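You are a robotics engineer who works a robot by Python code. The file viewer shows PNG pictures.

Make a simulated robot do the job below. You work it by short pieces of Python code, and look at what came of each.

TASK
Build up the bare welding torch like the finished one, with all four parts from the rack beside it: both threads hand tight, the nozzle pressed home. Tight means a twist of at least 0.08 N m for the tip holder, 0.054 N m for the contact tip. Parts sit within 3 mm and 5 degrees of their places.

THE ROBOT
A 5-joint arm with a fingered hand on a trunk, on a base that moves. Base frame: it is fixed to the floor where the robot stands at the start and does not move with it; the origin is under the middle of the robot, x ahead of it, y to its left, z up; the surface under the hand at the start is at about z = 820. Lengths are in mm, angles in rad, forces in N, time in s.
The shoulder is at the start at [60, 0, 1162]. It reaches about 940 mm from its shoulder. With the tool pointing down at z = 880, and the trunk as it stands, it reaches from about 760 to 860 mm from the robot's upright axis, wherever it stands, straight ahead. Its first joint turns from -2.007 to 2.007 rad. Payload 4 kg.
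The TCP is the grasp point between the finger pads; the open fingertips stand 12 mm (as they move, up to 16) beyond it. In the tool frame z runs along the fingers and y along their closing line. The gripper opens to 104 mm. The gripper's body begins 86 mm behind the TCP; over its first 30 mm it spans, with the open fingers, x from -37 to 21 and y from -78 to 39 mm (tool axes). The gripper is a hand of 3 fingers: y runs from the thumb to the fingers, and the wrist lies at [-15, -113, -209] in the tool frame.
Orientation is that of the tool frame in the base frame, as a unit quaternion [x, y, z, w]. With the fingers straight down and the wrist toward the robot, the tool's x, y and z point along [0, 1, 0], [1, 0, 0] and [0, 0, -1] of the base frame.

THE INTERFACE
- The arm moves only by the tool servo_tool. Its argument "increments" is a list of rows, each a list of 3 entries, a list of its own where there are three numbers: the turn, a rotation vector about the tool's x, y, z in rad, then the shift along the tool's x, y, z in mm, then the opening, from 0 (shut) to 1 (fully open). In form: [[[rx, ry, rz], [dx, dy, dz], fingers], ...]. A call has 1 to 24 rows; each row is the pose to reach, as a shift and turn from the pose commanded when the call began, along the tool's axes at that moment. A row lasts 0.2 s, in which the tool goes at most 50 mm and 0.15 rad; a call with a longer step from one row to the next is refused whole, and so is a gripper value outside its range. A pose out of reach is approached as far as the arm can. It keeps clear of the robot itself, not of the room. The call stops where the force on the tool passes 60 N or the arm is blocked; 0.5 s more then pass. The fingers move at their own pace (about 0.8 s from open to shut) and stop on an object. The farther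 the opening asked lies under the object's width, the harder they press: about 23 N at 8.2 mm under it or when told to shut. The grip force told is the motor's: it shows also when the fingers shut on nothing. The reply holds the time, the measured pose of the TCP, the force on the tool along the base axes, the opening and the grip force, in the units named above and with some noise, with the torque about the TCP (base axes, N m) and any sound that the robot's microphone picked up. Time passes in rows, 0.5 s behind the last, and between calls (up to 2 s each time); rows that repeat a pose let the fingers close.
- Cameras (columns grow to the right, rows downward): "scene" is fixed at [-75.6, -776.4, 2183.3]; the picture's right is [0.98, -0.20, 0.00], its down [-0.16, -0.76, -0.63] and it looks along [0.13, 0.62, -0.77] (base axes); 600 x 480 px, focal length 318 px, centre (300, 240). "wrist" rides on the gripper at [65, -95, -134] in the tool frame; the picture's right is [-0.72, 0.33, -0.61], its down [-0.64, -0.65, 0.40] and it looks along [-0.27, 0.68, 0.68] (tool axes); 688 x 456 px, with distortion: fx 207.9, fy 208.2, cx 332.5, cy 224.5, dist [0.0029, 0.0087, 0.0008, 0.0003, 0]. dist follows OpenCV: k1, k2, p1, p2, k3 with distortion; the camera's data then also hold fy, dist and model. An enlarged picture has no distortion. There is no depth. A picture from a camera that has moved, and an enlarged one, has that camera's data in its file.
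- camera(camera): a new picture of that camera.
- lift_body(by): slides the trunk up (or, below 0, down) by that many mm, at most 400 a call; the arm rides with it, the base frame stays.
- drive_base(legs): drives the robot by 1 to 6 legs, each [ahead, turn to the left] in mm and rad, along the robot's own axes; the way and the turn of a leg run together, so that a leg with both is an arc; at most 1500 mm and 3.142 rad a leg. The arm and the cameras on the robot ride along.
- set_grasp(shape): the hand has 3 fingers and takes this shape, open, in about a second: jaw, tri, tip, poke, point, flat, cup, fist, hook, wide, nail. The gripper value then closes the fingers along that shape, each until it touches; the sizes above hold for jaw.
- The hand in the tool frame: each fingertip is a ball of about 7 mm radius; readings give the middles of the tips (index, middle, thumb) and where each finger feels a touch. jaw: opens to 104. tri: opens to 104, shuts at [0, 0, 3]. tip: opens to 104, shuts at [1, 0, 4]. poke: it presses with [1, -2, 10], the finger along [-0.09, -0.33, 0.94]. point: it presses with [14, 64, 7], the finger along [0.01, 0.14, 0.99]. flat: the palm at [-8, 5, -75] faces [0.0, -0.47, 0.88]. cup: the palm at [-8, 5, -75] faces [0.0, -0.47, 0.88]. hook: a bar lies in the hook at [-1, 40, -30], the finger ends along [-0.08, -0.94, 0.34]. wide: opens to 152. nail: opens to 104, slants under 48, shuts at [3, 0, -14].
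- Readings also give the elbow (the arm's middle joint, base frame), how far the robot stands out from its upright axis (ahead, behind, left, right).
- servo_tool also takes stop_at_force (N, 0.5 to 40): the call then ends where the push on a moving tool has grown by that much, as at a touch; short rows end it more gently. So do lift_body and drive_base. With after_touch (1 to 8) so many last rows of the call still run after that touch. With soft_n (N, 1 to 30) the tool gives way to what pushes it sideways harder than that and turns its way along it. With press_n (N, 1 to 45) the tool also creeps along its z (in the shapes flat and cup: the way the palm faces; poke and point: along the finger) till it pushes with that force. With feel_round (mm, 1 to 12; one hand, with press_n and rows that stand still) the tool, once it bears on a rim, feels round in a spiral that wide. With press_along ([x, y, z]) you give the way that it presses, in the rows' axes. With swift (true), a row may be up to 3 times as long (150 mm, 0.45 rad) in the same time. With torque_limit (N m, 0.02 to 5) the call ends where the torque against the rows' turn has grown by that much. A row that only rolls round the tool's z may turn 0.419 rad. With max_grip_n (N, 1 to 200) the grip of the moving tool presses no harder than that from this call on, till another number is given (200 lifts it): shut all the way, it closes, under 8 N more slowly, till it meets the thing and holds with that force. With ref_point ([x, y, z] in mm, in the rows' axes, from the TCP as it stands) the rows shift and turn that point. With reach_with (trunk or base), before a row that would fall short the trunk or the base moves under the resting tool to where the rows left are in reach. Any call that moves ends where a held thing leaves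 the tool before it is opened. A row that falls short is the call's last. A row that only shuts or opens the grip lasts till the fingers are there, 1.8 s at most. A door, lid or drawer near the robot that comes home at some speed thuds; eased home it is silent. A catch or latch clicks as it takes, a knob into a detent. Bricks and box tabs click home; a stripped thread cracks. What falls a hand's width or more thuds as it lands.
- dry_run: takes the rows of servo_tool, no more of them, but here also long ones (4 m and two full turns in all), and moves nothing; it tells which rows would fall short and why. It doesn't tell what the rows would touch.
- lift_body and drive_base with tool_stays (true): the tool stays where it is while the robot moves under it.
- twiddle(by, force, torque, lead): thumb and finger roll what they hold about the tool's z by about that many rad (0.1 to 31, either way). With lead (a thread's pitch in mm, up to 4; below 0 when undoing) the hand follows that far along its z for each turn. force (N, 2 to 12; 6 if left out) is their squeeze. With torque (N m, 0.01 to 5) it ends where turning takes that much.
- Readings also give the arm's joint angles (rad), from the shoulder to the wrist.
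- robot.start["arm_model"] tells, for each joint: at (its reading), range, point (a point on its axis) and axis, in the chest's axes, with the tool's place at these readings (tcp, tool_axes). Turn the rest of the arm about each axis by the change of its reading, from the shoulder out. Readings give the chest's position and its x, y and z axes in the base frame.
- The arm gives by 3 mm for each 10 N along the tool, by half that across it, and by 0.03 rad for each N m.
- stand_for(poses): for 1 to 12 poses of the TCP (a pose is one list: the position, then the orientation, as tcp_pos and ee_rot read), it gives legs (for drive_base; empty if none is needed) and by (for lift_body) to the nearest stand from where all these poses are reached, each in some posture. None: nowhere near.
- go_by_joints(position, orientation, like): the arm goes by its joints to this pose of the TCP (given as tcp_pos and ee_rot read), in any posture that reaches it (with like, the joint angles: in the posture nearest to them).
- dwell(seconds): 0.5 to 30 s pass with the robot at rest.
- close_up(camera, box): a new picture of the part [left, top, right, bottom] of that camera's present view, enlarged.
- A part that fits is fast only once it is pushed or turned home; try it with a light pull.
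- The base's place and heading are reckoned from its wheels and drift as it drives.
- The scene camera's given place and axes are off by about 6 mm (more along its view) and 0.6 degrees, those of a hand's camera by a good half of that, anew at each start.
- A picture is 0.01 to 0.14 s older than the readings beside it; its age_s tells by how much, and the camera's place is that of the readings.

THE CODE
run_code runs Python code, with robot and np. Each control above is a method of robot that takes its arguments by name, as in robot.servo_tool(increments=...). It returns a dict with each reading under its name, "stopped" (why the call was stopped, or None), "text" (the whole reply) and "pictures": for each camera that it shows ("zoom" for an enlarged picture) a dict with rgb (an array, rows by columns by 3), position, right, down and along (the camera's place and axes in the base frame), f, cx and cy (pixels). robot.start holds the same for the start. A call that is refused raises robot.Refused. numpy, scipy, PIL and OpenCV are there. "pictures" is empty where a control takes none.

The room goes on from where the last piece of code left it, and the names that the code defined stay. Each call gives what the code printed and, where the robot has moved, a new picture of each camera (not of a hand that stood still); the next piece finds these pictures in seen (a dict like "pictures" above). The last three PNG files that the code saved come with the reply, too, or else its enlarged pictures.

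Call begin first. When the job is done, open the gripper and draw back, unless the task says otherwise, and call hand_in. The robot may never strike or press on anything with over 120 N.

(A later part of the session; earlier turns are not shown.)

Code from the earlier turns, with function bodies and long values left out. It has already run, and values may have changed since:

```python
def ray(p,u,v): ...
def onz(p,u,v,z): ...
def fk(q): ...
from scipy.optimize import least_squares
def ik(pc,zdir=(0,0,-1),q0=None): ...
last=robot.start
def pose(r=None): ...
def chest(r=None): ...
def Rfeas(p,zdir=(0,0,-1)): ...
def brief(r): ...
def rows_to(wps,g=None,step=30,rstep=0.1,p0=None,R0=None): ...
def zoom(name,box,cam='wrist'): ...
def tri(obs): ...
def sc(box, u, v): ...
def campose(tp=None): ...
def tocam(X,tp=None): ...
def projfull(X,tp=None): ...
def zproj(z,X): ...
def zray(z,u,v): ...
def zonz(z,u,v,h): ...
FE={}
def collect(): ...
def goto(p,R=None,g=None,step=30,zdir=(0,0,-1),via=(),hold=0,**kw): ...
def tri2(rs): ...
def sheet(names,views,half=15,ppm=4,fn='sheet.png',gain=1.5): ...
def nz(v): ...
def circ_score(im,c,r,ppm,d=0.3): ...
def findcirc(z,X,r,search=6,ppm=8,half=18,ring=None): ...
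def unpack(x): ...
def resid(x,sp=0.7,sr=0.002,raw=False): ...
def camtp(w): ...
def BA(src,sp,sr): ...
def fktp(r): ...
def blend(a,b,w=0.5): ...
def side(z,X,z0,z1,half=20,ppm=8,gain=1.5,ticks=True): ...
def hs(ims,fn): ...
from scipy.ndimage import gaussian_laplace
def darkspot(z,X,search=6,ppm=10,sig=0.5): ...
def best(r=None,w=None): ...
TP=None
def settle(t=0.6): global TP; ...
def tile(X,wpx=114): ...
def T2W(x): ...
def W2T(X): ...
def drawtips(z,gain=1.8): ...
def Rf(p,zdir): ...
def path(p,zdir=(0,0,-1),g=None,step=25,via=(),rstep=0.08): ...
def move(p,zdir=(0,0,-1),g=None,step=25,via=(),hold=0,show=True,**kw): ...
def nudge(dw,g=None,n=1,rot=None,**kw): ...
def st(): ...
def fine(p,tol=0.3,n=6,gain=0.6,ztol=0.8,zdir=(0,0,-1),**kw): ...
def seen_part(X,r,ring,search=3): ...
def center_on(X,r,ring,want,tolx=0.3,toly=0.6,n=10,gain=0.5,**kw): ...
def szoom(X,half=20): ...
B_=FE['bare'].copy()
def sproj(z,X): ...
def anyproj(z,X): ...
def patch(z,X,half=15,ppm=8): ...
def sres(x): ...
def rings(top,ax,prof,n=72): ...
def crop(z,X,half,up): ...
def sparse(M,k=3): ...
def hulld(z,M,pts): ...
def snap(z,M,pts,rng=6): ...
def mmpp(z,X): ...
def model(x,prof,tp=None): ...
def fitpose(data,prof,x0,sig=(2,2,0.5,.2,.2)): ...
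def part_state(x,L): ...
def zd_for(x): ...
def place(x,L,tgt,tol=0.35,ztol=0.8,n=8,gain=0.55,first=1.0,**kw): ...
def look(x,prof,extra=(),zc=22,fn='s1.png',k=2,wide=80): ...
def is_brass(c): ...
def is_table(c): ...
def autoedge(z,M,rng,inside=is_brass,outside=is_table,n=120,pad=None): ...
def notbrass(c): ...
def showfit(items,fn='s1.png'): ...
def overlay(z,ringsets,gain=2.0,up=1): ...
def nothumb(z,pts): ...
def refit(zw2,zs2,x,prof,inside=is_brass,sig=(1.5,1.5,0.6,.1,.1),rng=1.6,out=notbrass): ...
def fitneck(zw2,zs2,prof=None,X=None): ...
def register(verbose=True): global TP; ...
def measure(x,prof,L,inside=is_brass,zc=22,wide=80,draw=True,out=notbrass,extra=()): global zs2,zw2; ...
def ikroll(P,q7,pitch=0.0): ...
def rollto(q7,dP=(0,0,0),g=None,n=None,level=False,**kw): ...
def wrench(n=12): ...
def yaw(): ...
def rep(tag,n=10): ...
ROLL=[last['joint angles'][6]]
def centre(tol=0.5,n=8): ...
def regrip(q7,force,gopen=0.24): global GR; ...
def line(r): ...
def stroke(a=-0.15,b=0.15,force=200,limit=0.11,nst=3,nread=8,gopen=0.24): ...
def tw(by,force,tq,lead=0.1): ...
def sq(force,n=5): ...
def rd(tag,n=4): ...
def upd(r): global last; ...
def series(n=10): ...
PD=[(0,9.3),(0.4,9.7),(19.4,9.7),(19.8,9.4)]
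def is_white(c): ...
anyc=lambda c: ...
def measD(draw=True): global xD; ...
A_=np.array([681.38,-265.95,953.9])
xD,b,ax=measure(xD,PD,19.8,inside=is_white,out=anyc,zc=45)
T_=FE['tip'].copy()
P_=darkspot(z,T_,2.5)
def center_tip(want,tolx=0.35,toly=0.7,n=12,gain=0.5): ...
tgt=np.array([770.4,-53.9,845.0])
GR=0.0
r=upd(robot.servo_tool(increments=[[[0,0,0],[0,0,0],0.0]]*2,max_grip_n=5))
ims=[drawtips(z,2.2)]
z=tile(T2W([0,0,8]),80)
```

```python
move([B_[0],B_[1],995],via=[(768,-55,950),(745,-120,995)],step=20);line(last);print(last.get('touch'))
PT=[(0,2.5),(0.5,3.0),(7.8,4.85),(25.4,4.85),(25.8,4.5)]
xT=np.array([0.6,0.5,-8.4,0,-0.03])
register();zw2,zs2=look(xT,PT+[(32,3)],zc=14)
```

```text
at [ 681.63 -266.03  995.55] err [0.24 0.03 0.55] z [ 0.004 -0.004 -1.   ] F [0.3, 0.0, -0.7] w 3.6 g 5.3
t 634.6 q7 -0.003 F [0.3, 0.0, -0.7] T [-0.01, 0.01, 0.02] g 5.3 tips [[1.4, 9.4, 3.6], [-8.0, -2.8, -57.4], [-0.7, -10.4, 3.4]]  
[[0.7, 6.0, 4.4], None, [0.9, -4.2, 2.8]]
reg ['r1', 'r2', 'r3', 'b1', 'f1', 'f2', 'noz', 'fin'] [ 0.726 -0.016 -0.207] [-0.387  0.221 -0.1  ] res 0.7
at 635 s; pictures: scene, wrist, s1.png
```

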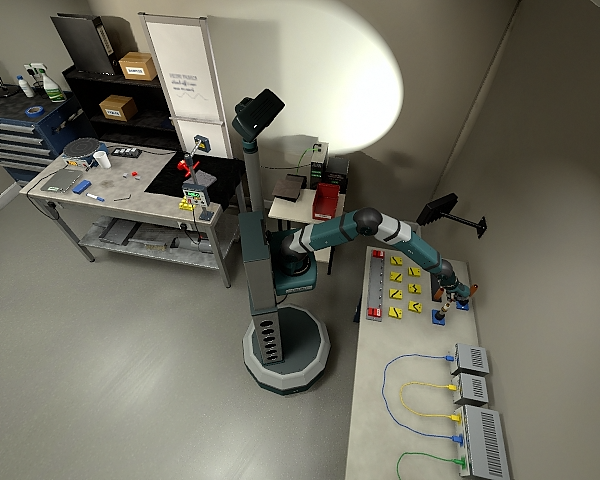

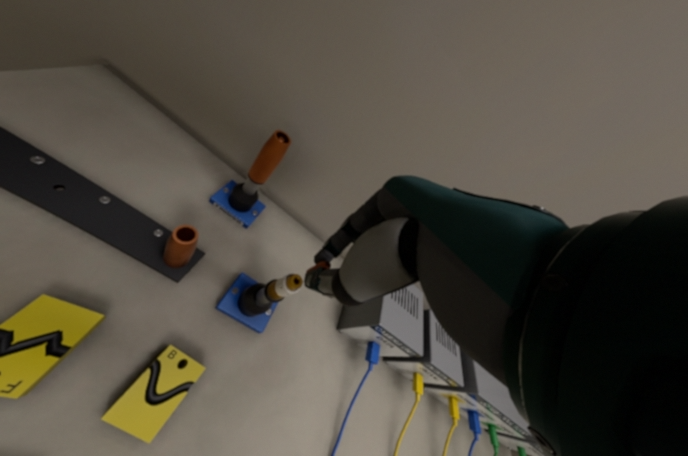

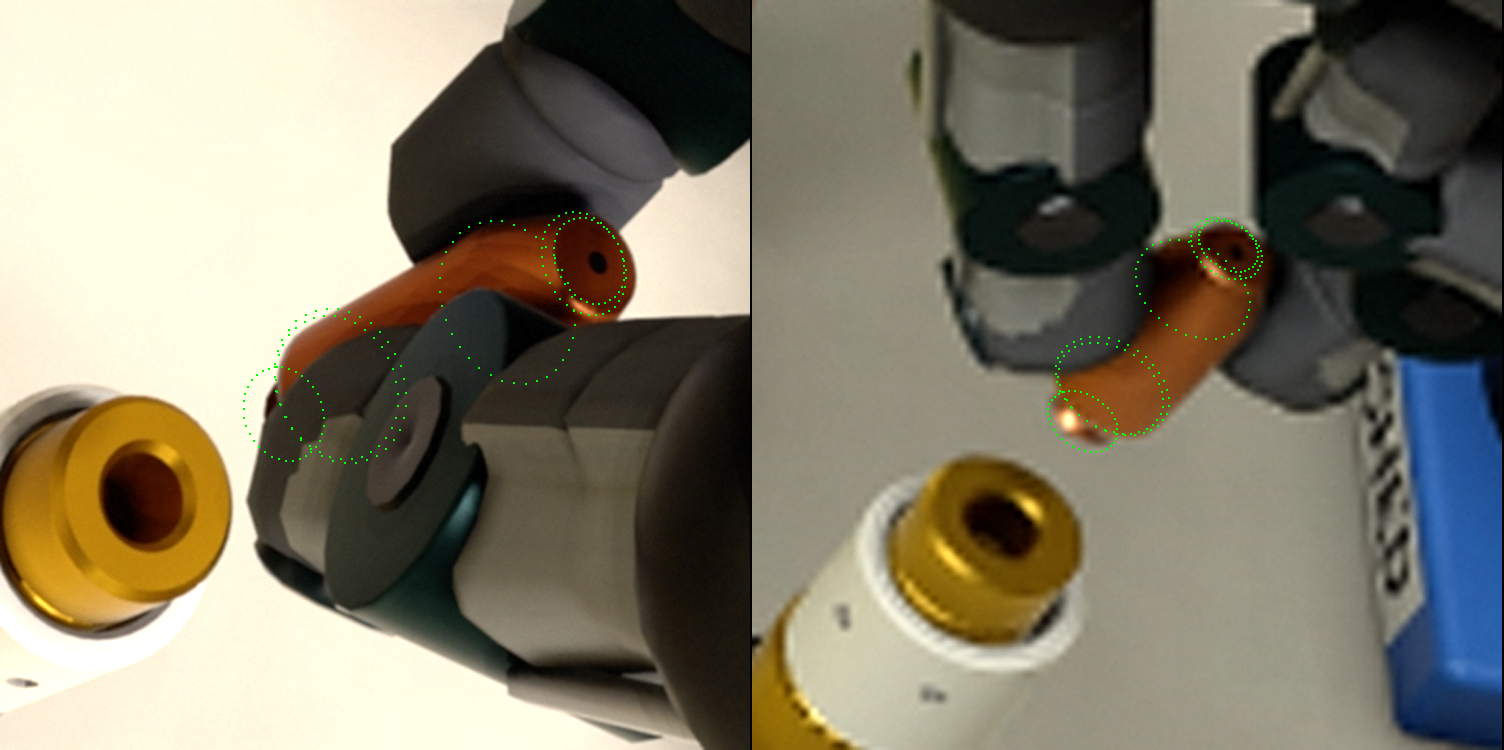

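```python
def is_cu(c): return c[0]>1.7*c[2]+6 and c[0]>1.45*c[1]
def not_cu(c): return c[0]<1.35*c[2]+6 or (c[0]<1.4*c[1] and c[0]>60)
def spot(z,uv,rad,sig):
    im=z['rgb'][...,0].astype(float);L=gaussian_laplace(im,sig);u,v=int(uv[0]),int(uv[1])
    sub=L[v-rad:v+rad+1,u-rad:u+rad+1];i,j=np.unravel_index(sub.argmax(),sub.shape)
    return np.array([u-rad+j+.5,v-rad+i+.5])
def measT(draw=True,zc=14,L=25.8):
    global xT,zw2,zs2
    register(False)
    zw=tile(T2W([0,0,zc]),80);zs=szoom(T2W([0,0,zc]),13)
    zs2=crop(zs,T2W([0,0,zc]),125,3);zw2=crop(zw,T2W([0,0,zc]),226,750/452)
    x0=xT.copy();x=x0.copy()
    hw=spot(zw2,zproj(zw2,T2W(x[:3])),24,6.5)
    for it in range(3):
        M=model(x,PT)
        pw=autoedge(zw2,M,1.6 if it==0 else 0.9,is_cu,not_cu);ps=autoedge(zs2,M,1.6 if it==0 else 1.0,is_cu,not_cu)
        # keep the far side only in the wrist view, and drop the stud in the scene view
        a,b_=zproj(zw2,T2W(x[:3])),zproj(zw2,T2W(x[:3]+25*nz([x[3],x[4],1])));nn=np.array([-(b_-a)[1],(b_-a)[0]]);nn/=np.linalg.norm(nn)
        if nn[1]>0:nn=-nn
        pw=pw[(pw-a)@nn>-25]
        ps=nothumb(zs2,ps);stud=sproj(zs2,T2W(x[:3]+31*nz([x[3],x[4],1])));ps=ps[np.linalg.norm(ps-stud,axis=1)*mmpp(zs2,TP[0])>3.8]
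        def f(x):
            M=model(x,PT)
            return np.r_[hulld(zw2,M,pw)[0]*mmpp(zw2,TP[0])/0.12,hulld(zs2,M,ps)[0]*mmpp(zs2,TP[0])/0.25,(zproj(zw2,T2W(x[:3]))-hw)*mmpp(zw2,TP[0])/0.05,(x-x0)/[1.5,1.5,0.6,.1,.1]]
        s=least_squares(f,x,loss='soft_l1',x_scale=[1,1,1,.03,.03]);x=s.x
    xT=x;b,ax=part_state(x,L)
    print('x',x,len(pw),len(ps),'res',np.median(np.abs(s.fun)).round(2),'shoulder',b.round(2),'stud end rel',(b+5*ax-A_).round(2),'axis',ax.round(3))
    if draw:showfit([(zw2,[sparse(model(x,PT+[(30.8,2.8)]),6)],[pw,[hw]],1.8),(zs2,[sparse(model(x,PT+[(30.8,2.8)]),6)],[ps],1.3)])
    return b+5*ax,ax
e_,ax=measT()
```

```text
x [ 0.02   1.049 -8.318  0.001 -0.07 ] 53 65 res 0.52 shoulder [ 681.77 -265.83  977.81] stud end rel [ 0.09  0.25 18.92] axis [-0.06   0.025 -0.998]
at 635 s; pictures: s1.png
```

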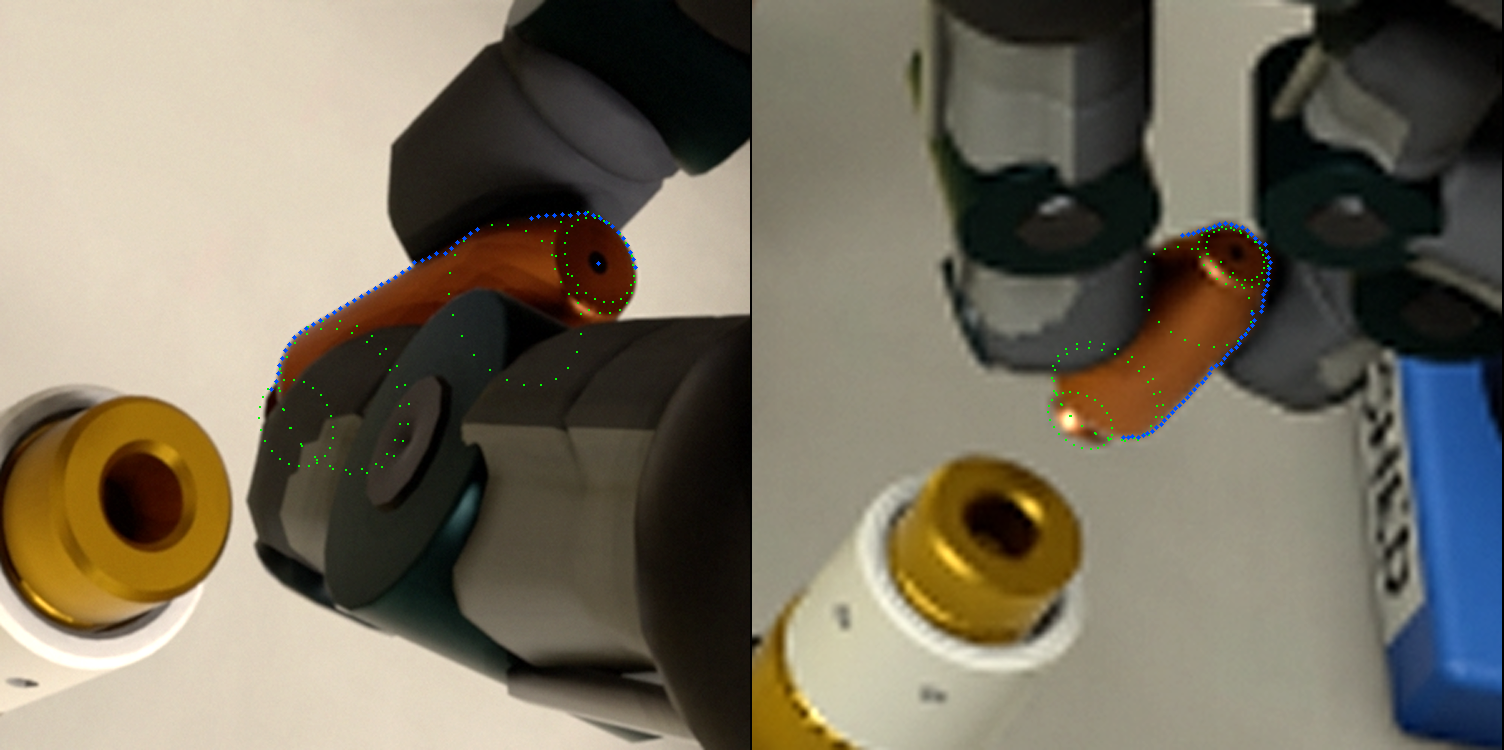

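```python
er=(np.array([0,0,-1.])-ax)*0.8;nudge(A_+[0,0,4]-e_-er*22,rot=er,n=5)
for i in range(9):
    e_,ax=measT()
    e=A_+[0,0,2.0]-e_;er=np.array([0,0,-1.])-ax
    if np.linalg.norm(e[:2])<0.45 and np.linalg.norm(er)<0.025 and abs(e[2])<1.2:break
    er=er*0.6 if np.linalg.norm(er)>0.022 else er*0
    nudge(e*0.6-er*22,rot=er)
```

```text
x [ 0.386  0.708 -8.278  0.009 -0.056] 48 61 res 0.25 shoulder [ 681.1  -265.26  962.45] stud end rel [-0.28  0.74  3.56] axis [-0.001  0.01  -1.   ]
x [ 0.369  0.706 -8.265  0.01  -0.056] 49 61 res 0.27 shoulder [ 681.13 -265.26  962.41] stud end rel [-0.25  0.74  3.51] axis [-0.001  0.011 -1.   ]
x [ 0.384  0.674 -8.291  0.008 -0.053] 48 59 res 0.4 shoulder [ 681.22 -266.25  960.96] stud end rel [-0.16 -0.27  2.06] axis [ 0.001  0.007 -1.   ]
at 638 s; pictures: scene, wrist, s1.png
```

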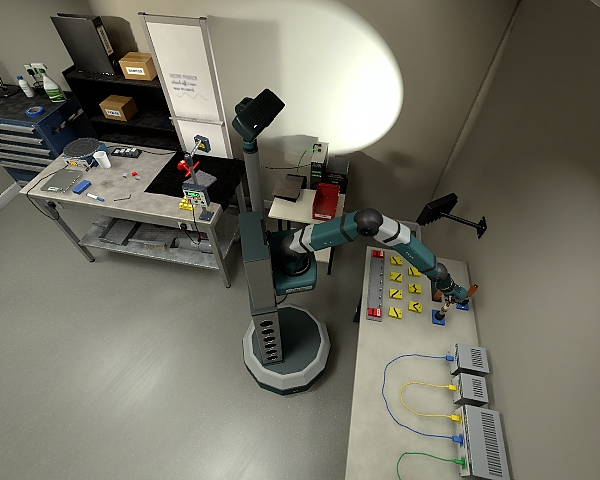

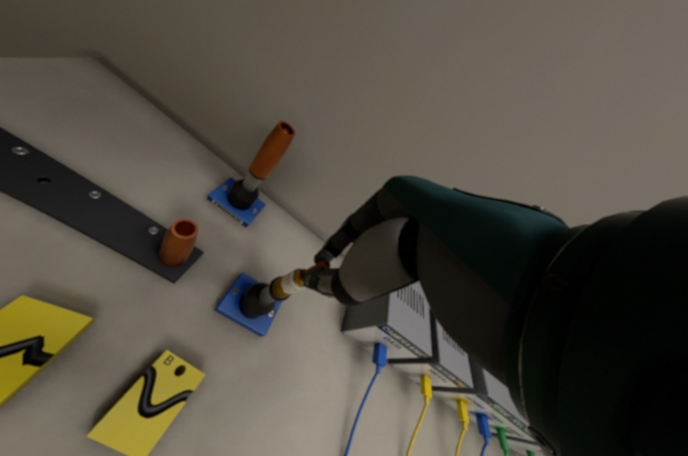

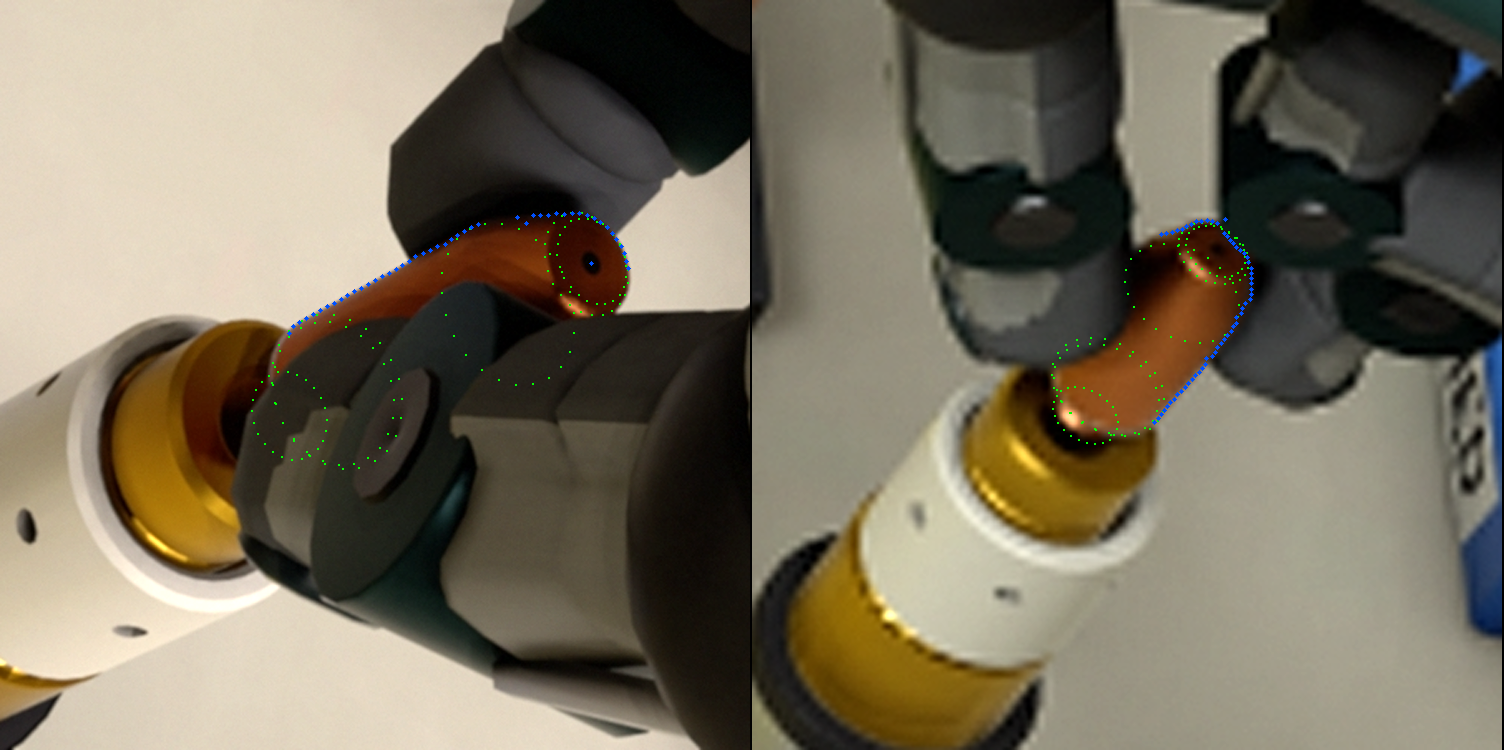

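```python
for i in range(8):
    nudge((A_-e_)*[0.3,0.3,0]+[0,0,-1.2],n=2)
    F=last['mean force'];e_,ax=measT();print('F',F)
    if F[2]>1.2:break
```

```text
x [ 0.337  0.678 -8.284  0.009 -0.051] 47 58 res 0.3 shoulder [ 681.35 -266.19  959.8 ] stud end rel [-0.02 -0.2   0.9 ] axis [ 0.002  0.007 -1.   ]
F [-0.15, 0.33, -0.2]
x [ 0.1    0.724 -8.207  0.009 -0.051] 42 58 res 0.32 shoulder [ 681.33 -266.37  958.56] stud end rel [-0.03 -0.38 -0.34] axis [ 0.003  0.007 -1.   ]
F [0.14, 0.26, -0.16]
x [ 0.28   0.369 -8.421 -0.001 -0.036] 44 54 res 0.38 shoulder [ 681.69 -266.2   957.49] stud end rel [ 0.37 -0.29 -1.41] axis [ 0.012 -0.008 -1.   ]
F [-0.13, 0.48, 0.17]
x [ 0.189  0.49  -8.633 -0.002 -0.037] 44 55 res 0.46 shoulder [ 681.69 -266.2   957.45] stud end rel [ 0.36 -0.3  -1.45] axis [ 0.011 -0.009 -1.   ]
F [-0.18, 0.02, 1.64]
at 643 s; pictures: scene, wrist, s1.png
```

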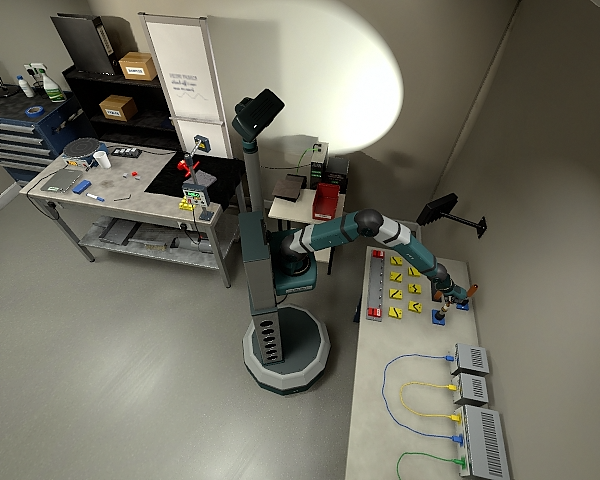

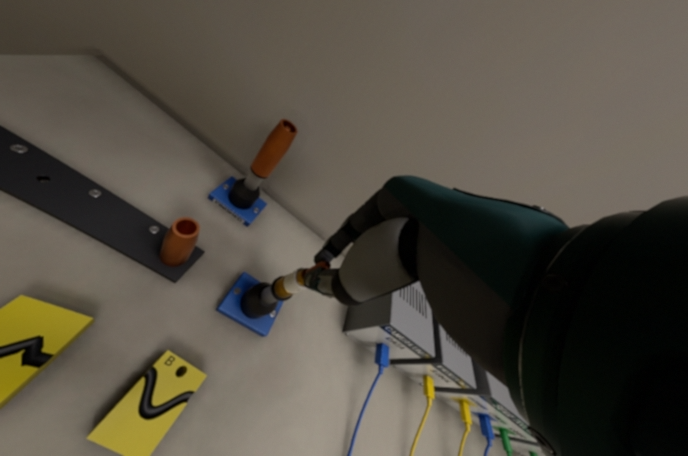

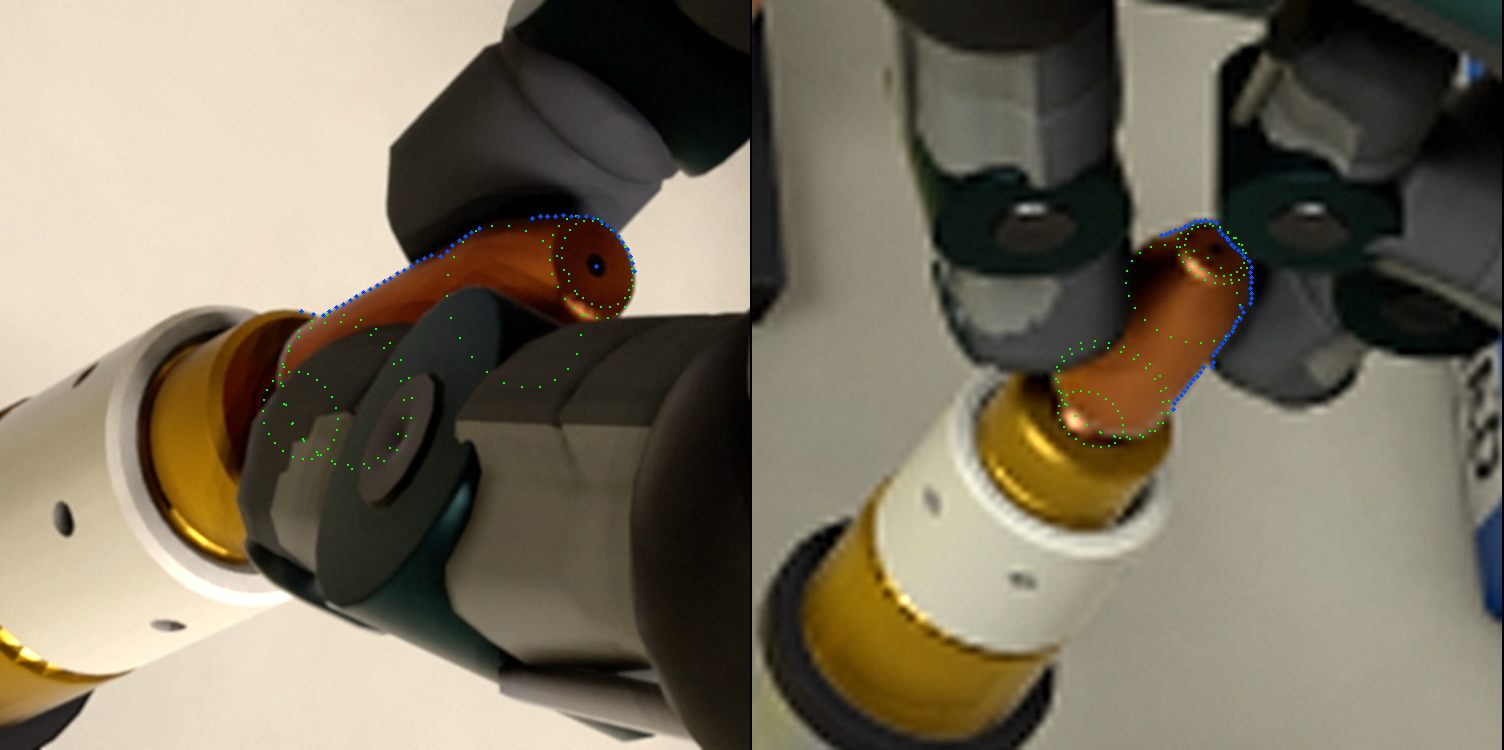

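```python
r=tw(3.2,5,0.04,lead=1.0)
settle();e_,ax=measT();st()
```

```text
0.04 fingers rolled: 3.264 | strokes: 5 654.3 [-0.01, 0.02, 0.0] 8.6 
x [ 0.311  0.335 -8.761 -0.01  -0.034] 48 66 res 0.47 shoulder [ 681.63 -266.26  956.81] stud end rel [ 0.3  -0.39 -2.09] axis [ 0.01  -0.017 -1.   ]
TP [ 681.33 -266.17  973.84] z [ 0.046 -0.022 -0.999] F [0.5, 0.1, -0.5] T [0.0, 0.01, -0.01] w 11.2 g 0.0 tips [0.4, 14.3, 5.3] [-0.4, -14.5, 3.7]
at 655 s; pictures: scene, wrist, s1.png
```

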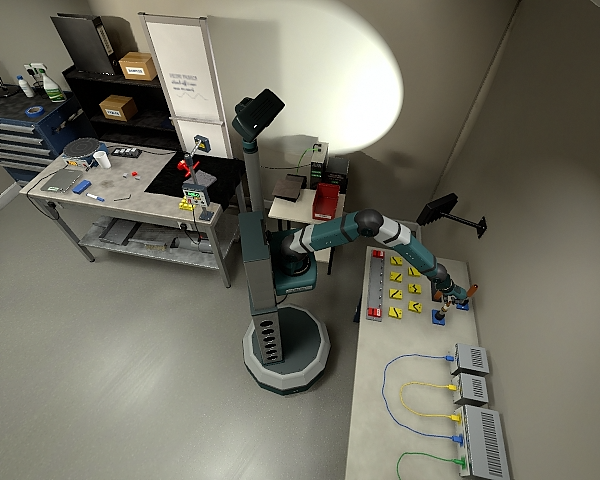

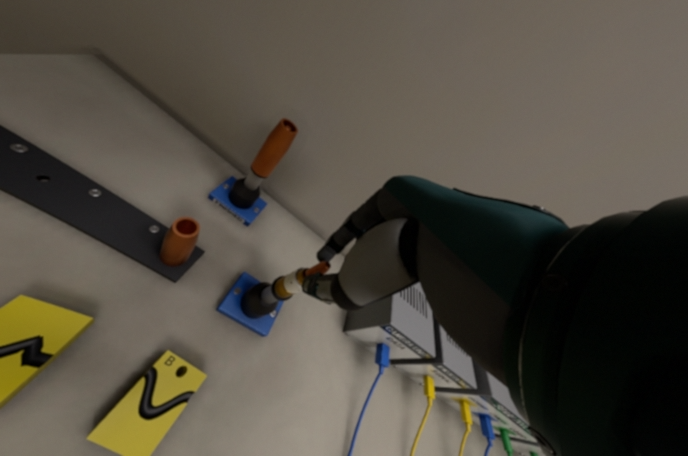

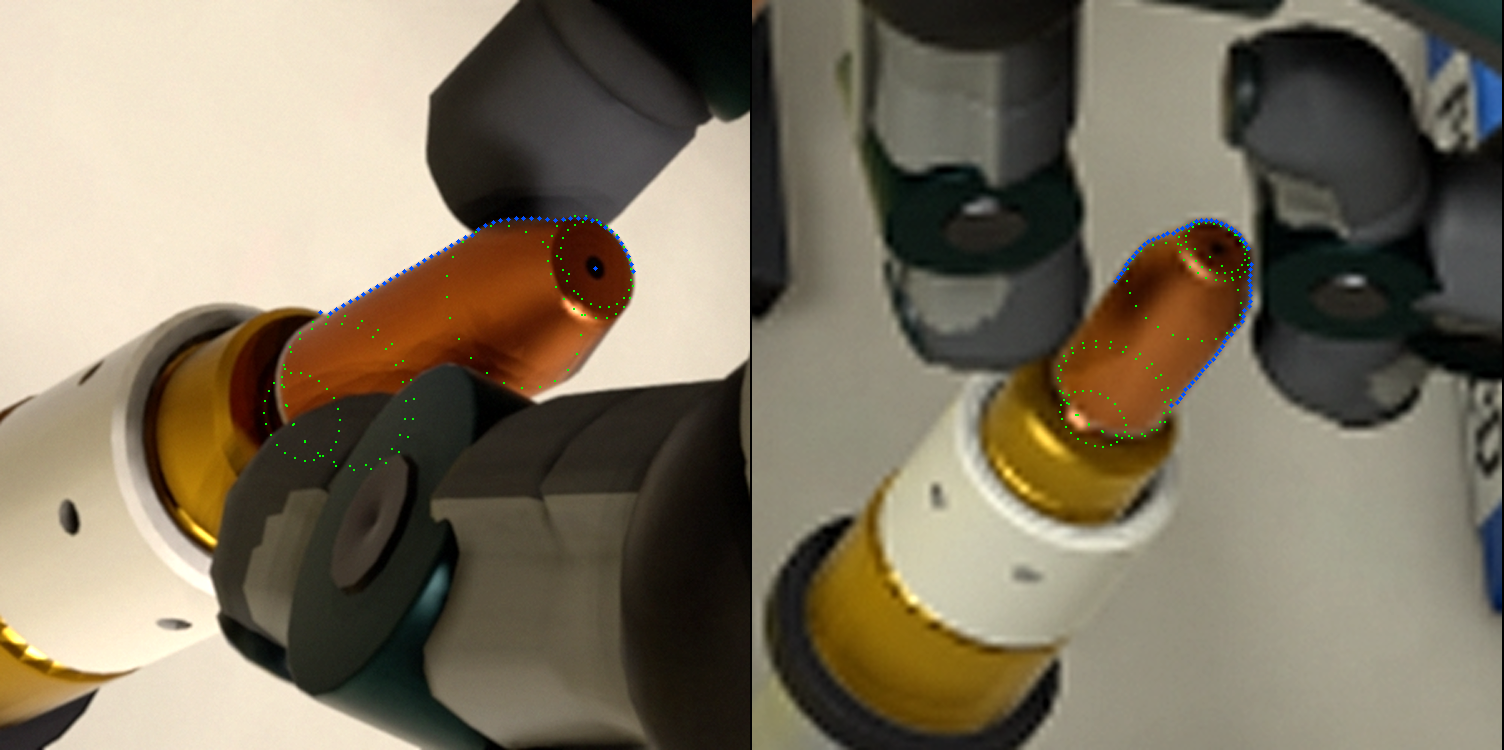

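```python
GR=0.18
upd(robot.servo_tool(increments=[[[0,0,0],[0,0,0],GR]]*2,max_grip_n=200));settle();register(False)
PC=np.array([0.2,-0.2,4.0]);PG=np.array([681.38,-265.95,969.3]);ROLL[0]=last['joint angles'][6]
rollto(0.0,dP=PG-T2W(PC),level=True,n=3);settle();register(False);centre(0.45,10)
xT=np.r_[W2T([681.4,-265.95,982.6]),0,0]
r=tw(12,6,0.04,lead=1.25)
settle();xT[:3]=W2T([681.4,-265.95,980.3]);e_,ax=measT();st()
```

```text
[ 0.22 -0.25  0.14] 
0.04 fingers rolled: 11.99 | strokes: 14 692.6 [0.0, 0.01, 0.03] 12.9 
x [ 0.346 -0.211 -9.297 -0.017  0.024] 45 64 res 0.68 shoulder [ 681.81 -266.48  954.  ] stud end rel [ 0.54 -0.67 -4.89] axis [ 0.021 -0.029 -0.999]
TP [ 681.37 -266.17  970.49] z [ 0.006 -0.003 -1.   ] F [-0.2, 0.5, -0.1] T [-0.02, 0.02, 0.0] w 14.0 g 0.1 tips [0.3, 14.3, 4.1] [-0.2, -14.7, 3.4]
at 693 s; pictures: scene, wrist, s1.png
```

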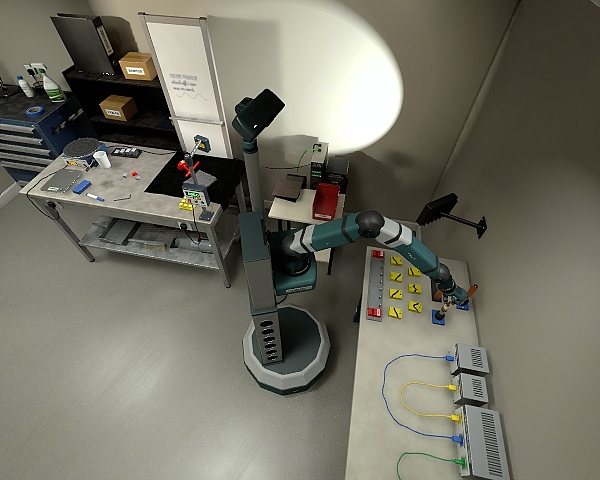

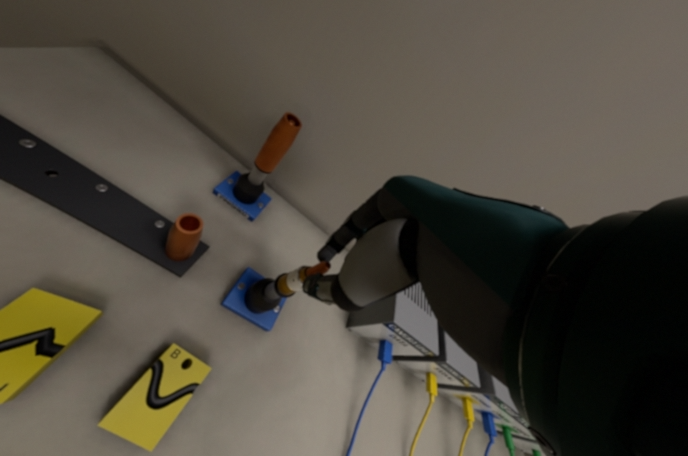

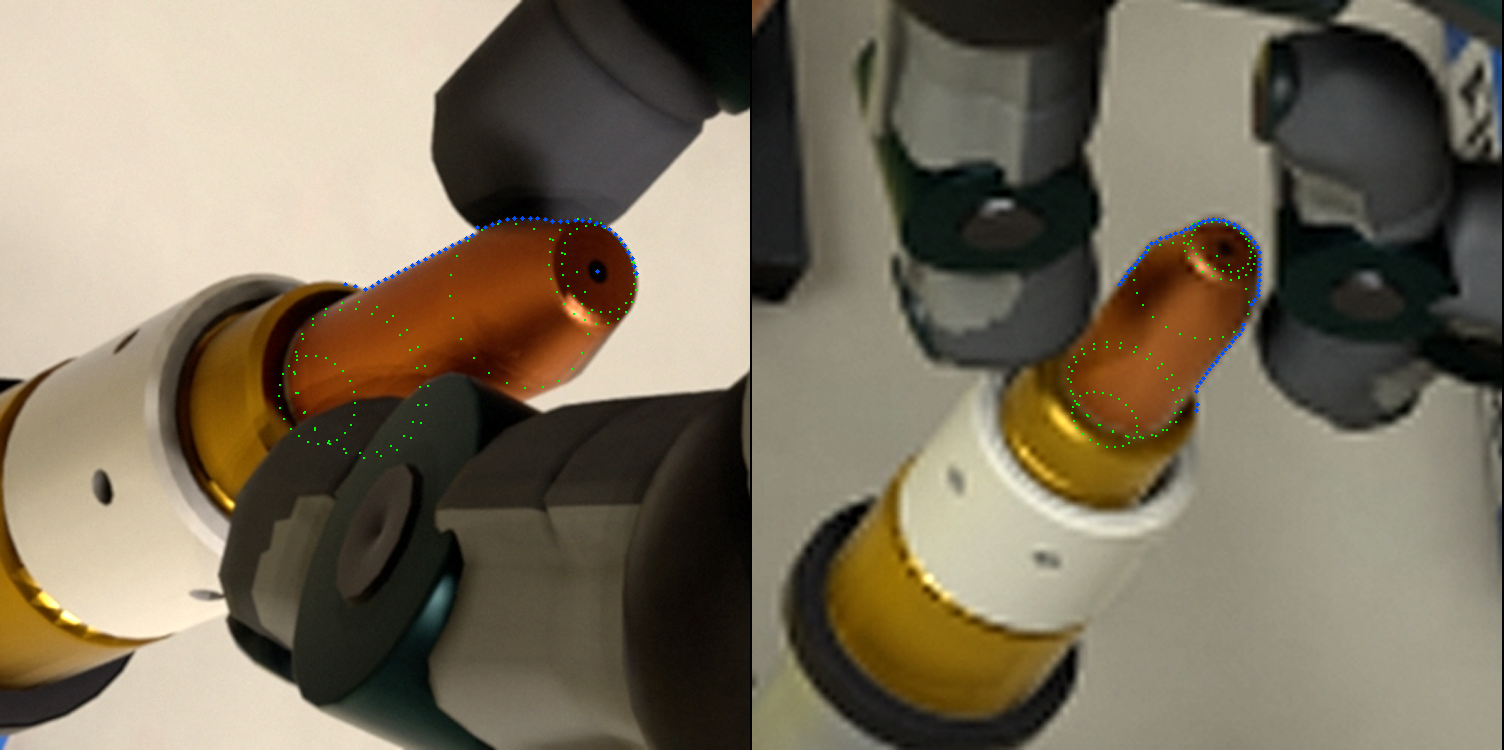

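```python
for tq in (0.035,0.045,0.055,0.062):
    r=tw(6,12,tq,lead=0.3)
    if 'rose to' not in r['text']:break
settle();e_,ax=measT();st()
```

```text
0.035 fingers rolled: 2.059 | strokes: 2 | stopped: the twist at the wrist rose to the torque asked for 700.1 [-0.01, 0.01, 0.01] 12.9 
0.045 fingers rolled: 1.92 | strokes: 2 | stopped: the wrist has no room to roll 713.4 [0.01, -0.02, -0.06] 4.6 
x [ 0.345 -0.819 -9.819 -0.007  0.015] 39 50 res 0.4 shoulder [ 681.69 -266.29  953.74] stud end rel [ 0.39 -0.43 -5.16] axis [ 0.017 -0.017 -1.   ]
TP [ 681.91 -266.54  969.72] z [ 0.006 -0.004 -1.   ] F [1.2, 0.5, -0.2] T [-0.01, -0.02, -0.03] w 3.8 g 23.0 tips [0.4, 8.0, 4.4] [-0.5, -11.5, 2.8]
at 714 s; pictures: scene, wrist, s1.png
```

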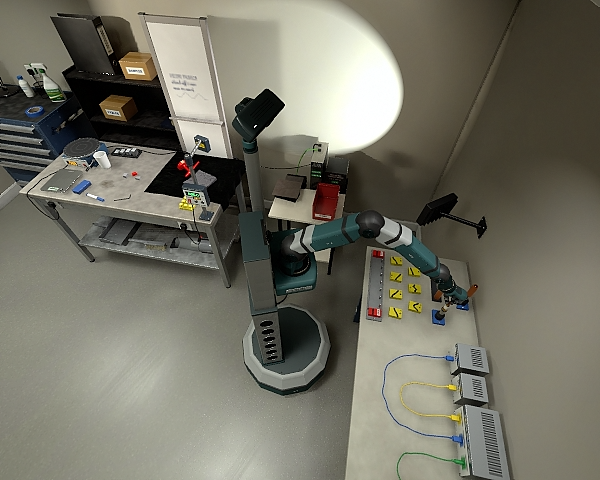

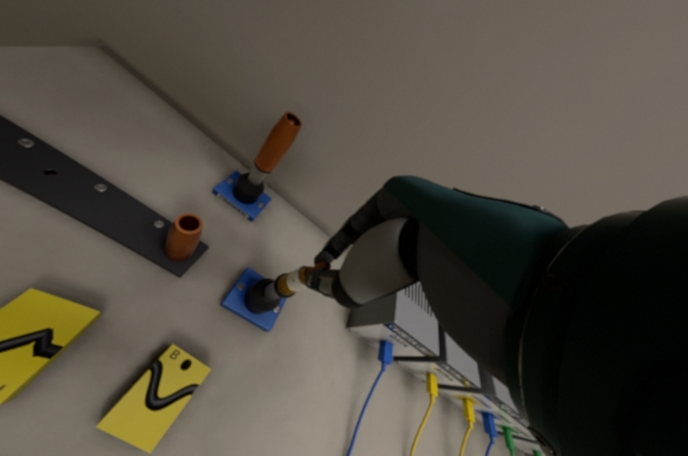

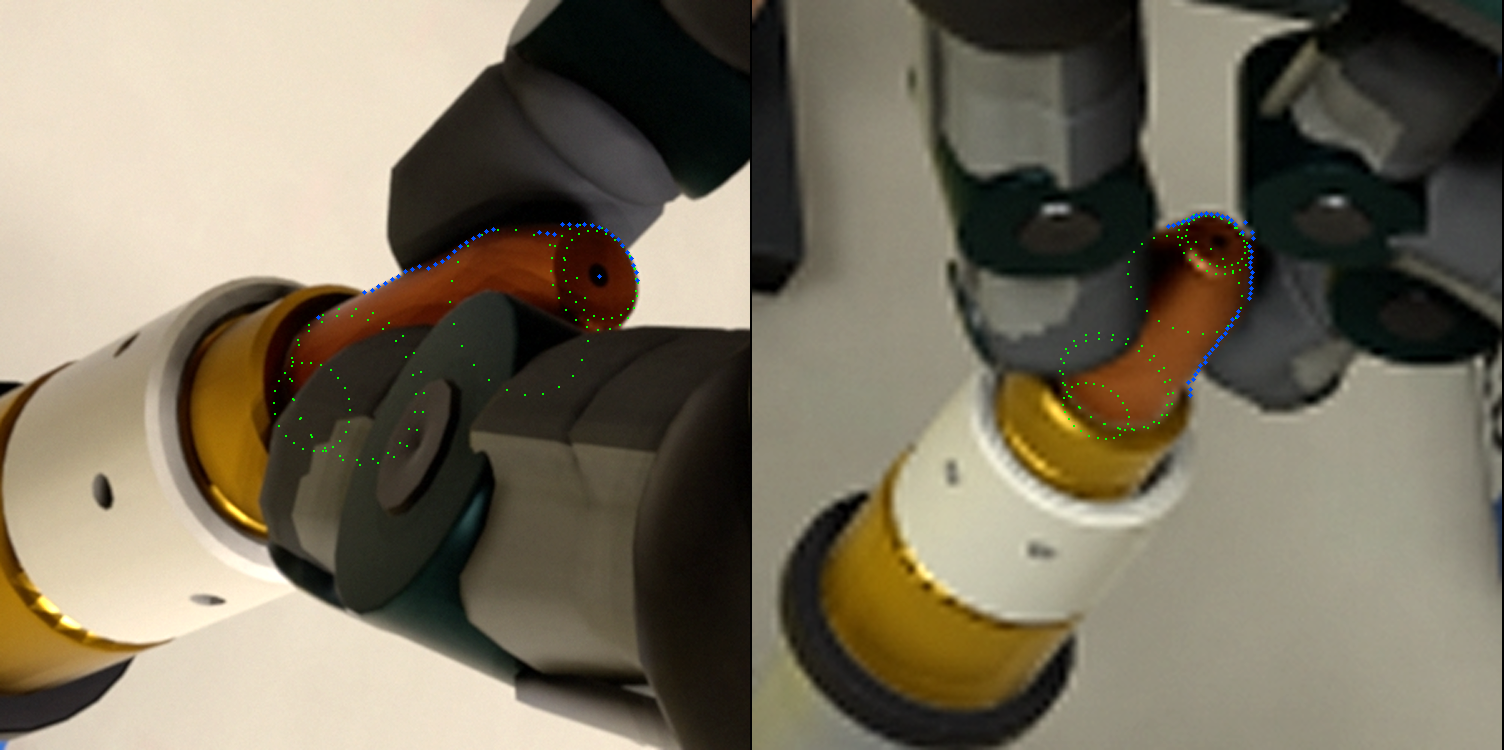

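```python
GR=0.22
upd(robot.servo_tool(increments=[[[0,0,0],[0,0,0],GR]]*2));settle();register(False)
ROLL[0]=last['joint angles'][6]
rollto(0.0,dP=[0,0,28],n=4);settle()
upd(robot.set_grasp(shape='tri'));GR=0.22
upd(robot.servo_tool(increments=[[[0,0,0],[0,0,0],GR]]*2));settle();register(False)
PC=np.array([-4.0,0.0,3.3]);PG=np.array([681.4,-265.98,965.5])
e=PG-T2W(PC);rollto(-0.2,dP=[e[0],e[1],0],n=4,level=True);settle();register(False)
rollto(ROLL[0],dP=PG-T2W(PC),n=7,stop_at_force=5);settle();register(False);centre(0.5,10);st()
GR=0.0
def rd(tag,n=4):
    o=[];Fs=[]
    for i in range(n):
        r=upd(robot.dwell(seconds=0.5));p,R=fktp(r);F=np.array(r['mean force']);Fs.append(F)
        o.append(r['wrist_torque'][2]-np.cross(np.r_[B_[:2]-p[:2],0]/1000,F)[2])
    print(tag,'Tz',np.round(o,2),'mean %.3f'%np.mean(o),'Ft',(R.T@F).round(1),'g',r['gripper_force'],r['fingertips'],[t is not None for t in (r.get('touch') or [])]);return np.mean(o),F
for f in (10,16):
    r=upd(robot.servo_tool(increments=[[[0,0,0],[0,0,0],0.0]],max_grip_n=f));Tz,F=rd('grip %d'%f,4)
for k in range(7):
    r=rollto(ROLL[0]+0.07,n=1)
    Tz,F=rd('q7 %.2f Tz0 %.2f'%(ROLL[0],r['wrist_torque'][2]),3)
    if Tz>0.08 or np.linalg.norm(F)>8:break
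settle();z=tile(T2W([0,0,10]),90);ims=[drawtips(z),szoom(T2W([0,0,10]),13)['rgb']];hs(ims,'s1.png')
```

```text
[ 1.19 -0.56  0.35] [ 0.2  -0.31  0.57] 
TP [ 682.3  -261.45  967.74] z [-0.029 -0.113 -0.993] F [-0.9, 0.5, 0.6] T [-0.03, 0.03, -0.02] w 24.5 g 0.1 tips [9.0, 18.5, 3.5] [-0.1, -20.3, 2.9]
grip 10 Tz [-0.01  0.04 -0.01 -0.01] mean 0.003 Ft [ 0.1 -0.5  0.1] g 4.4 [[7.8, 4.3, 2.9], [-9.5, 8.0, 4.2], [0.2, -10.1, 2.6]] [False, True, True]
grip 16 Tz [-0.01  0.01  0.   -0.03] mean -0.006 Ft [-0.3 -0.3  0.4] g 7.4 [[7.7, 2.5, 3.2], [-7.8, 9.3, 3.9], [0.2, -10.1, 2.6]] [False, True, True]
q7 -0.13 Tz0 0.00 Tz [0.03 0.02 0.01] mean 0.023 Ft [ 0.3 -1.1  1.1] g 7.3 [[7.7, 2.5, 3.2], [-7.8, 9.3, 3.9], [0.2, -10.1, 2.6]] [False, True, True]
q7 -0.06 Tz0 0.04 Tz [0.02 0.03 0.04] mean 0.033 Ft [-0.4 -0.5  0.5] g 7.1 [[7.7, 2.5, 3.2], [-7.8, 9.3, 3.9], [0.2, -10.1, 2.6]] [False, True, True]
q7 0.01 Tz0 0.05 Tz [ 0.03  0.   -0.03] mean 0.002 Ft [ 0.4 -0.6  0.7] g 7.1 [[7.7, 2.5, 3.2], [-7.8, 9.3, 3.9], [0.2, -10.1, 2.6]] [False, True, True]
q7 0.08 Tz0 0.01 Tz [0.01 0.01 0.02] mean 0.017 Ft [ 1.4 -0.9  1.4] g 7.0 [[7.6, 2.4, 2.1], [-7.9, 8.0, 3.4], [0.8, -10.6, 3.0]] [False, True, True]
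q7 0.15 Tz0 0.04 Tz [0.03 0.01 0.01] mean 0.018 Ft [ 0.7 -0.5  2.6] g 15.7 [[6.6, 1.0, 2.4], [-8.7, 8.0, 3.6], [0.7, -9.4, 3.5]] [False, True, True]
q7 0.22 Tz0 0.02 Tz [0.03 0.05 0.04] mean 0.039 Ft [1.4 0.5 2.3] g 15.7 [[6.6, 1.0, 2.4], [-8.7, 8.0, 3.6], [0.7, -9.4, 3.5]] [False, True, True]
q7 0.29 Tz0 0.01 Tz [ 0.02 -0.01 -0.01] mean 0.001 Ft [ 1.3  0.3 -0.4] g 7.4 [[7.8, 0.5, 3.4], [-8.1, 8.3, 4.4], [0.2, -10.2, 2.5]] [False, True, True]
at 748 s; pictures: scene, wrist, s1.png
```

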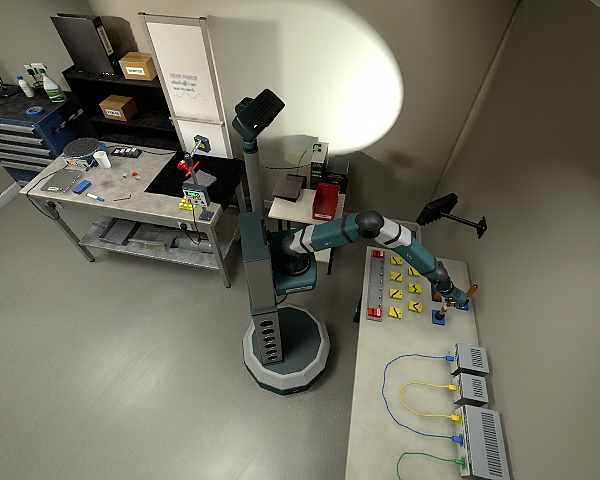

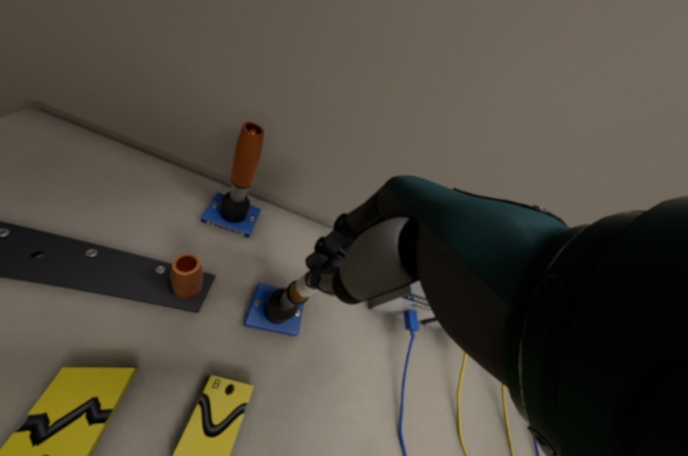

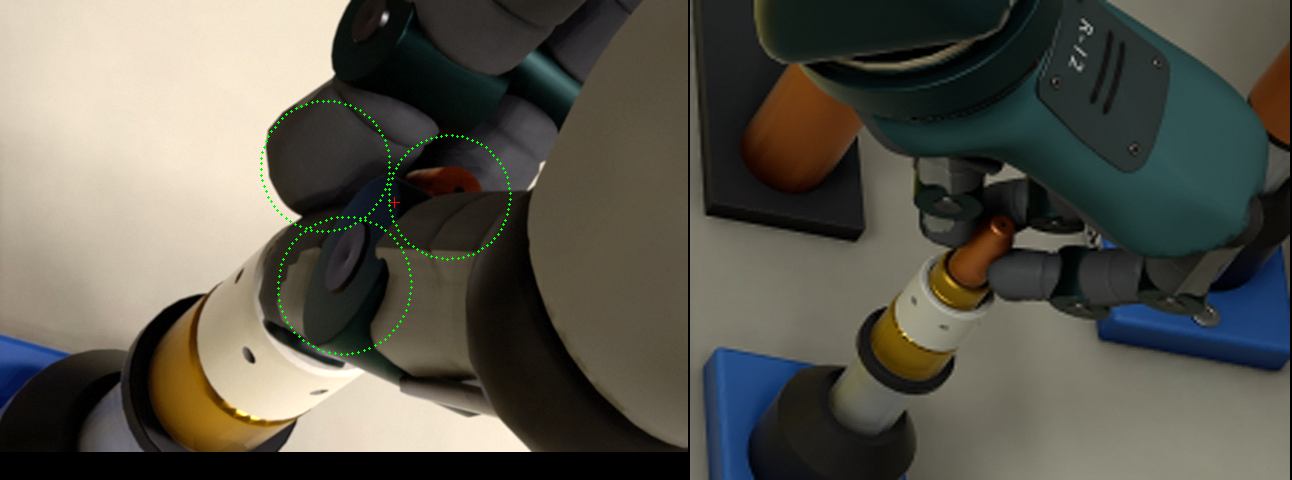

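```python
def regrip(q7,force,gopen=0.22,tol=0.55):
    global GR
    GR=gopen
    upd(robot.servo_tool(increments=[[[0,0,0],[0,0,0],GR]]*2));settle();register(False)
    ROLL[0]=last['joint angles'][6]
    rollto(q7,dP=PG-T2W(PC),level=True,n=max(1,int(abs(q7-ROLL[0])/0.08)+1));settle();register(False);centre(tol)
    GR=0.0
    r=upd(robot.servo_tool(increments=[[[0,0,0],[0,0,0],0.0]],max_grip_n=force));line(r)
regrip(-0.3,200)
Tz,F=rd('grip',2)
for q in (-0.1,0.1,0.3):
    r=rollto(q,n=2);line(r)
    Tz,F=rd('q7 %.2f'%q,3)
    if Tz>0.08 or np.linalg.norm(F)>8:break
settle();z=tile(T2W([0,0,10]),90);ims=[drawtips(z),szoom(T2W([0,0,10]),13)['rgb']];hs(ims,'s1.png')
```

```text
[-0.17  0.78 -0.61] [0.33 0.53 0.15] [ 0.07 -0.36  0.35] 
t 756.2 q7 -0.298 F [-1.3, -0.4, 0.4] T [-0.01, 0.0, 0.01] g 23.0 tips [[8.5, 3.1, 1.9], [-8.4, 8.7, 4.0], [1.6, -8.6, 2.8]]  
grip Tz [0.09 0.07] mean 0.079 Ft [ 1.1 -2.7  0.1] g 23.2 [[7.3, 1.5, 1.9], [-11.3, 8.4, 4.6], [0.2, -6.9, 3.2]] [False, True, True]
t 758.1 q7 -0.103 F [-2.0, 2.3, 0.4] T [-0.05, -0.02, 0.1] g 23.1 tips [[6.1, 0.2, 0.9], [-11.3, 8.4, 4.6], [0.2, -6.9, 3.2]]  
q7 -0.10 Tz [0.11 0.07 0.05] mean 0.075 Ft [ 1.4 -1.8 -0.3] g 23.2 [[6.1, 0.2, 0.9], [-11.3, 8.4, 4.6], [-1.3, -6.7, 3.3]] [False, True, True]
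t 760.3 q7 0.099 F [-1.8, 2.6, 0.2] T [-0.08, -0.01, 0.05] g 23.1 tips [[6.1, 0.2, 0.9], [-11.3, 8.4, 4.6], [-0.2, -8.2, 3.0]]  
q7 0.10 Tz [0.07 0.06 0.01] mean 0.046 Ft [ 1.7 -2.4  0.5] g 22.9 [[6.1, 0.2, 0.9], [-9.0, 7.6, 4.8], [-0.2, -8.2, 3.0]] [False, True, True]
t 762.6 q7 0.302 F [0.2, 1.7, -0.3] T [-0.09, -0.01, -0.04] g 16.0 tips [[6.1, 0.2, 0.9], [-8.0, 8.6, 4.9], [-0.9, -9.0, 2.8]]  
q7 0.30 Tz [ 0.02  0.02 -0.05] mean -0.001 Ft [-0.2 -6.6  0.4] g 23.6 [[8.0, -0.2, 1.4], [-10.0, 8.4, 4.1], [1.7, -6.6, 2.3]] [True, True, True]
at 765 s; pictures: scene, wrist, s1.png
```

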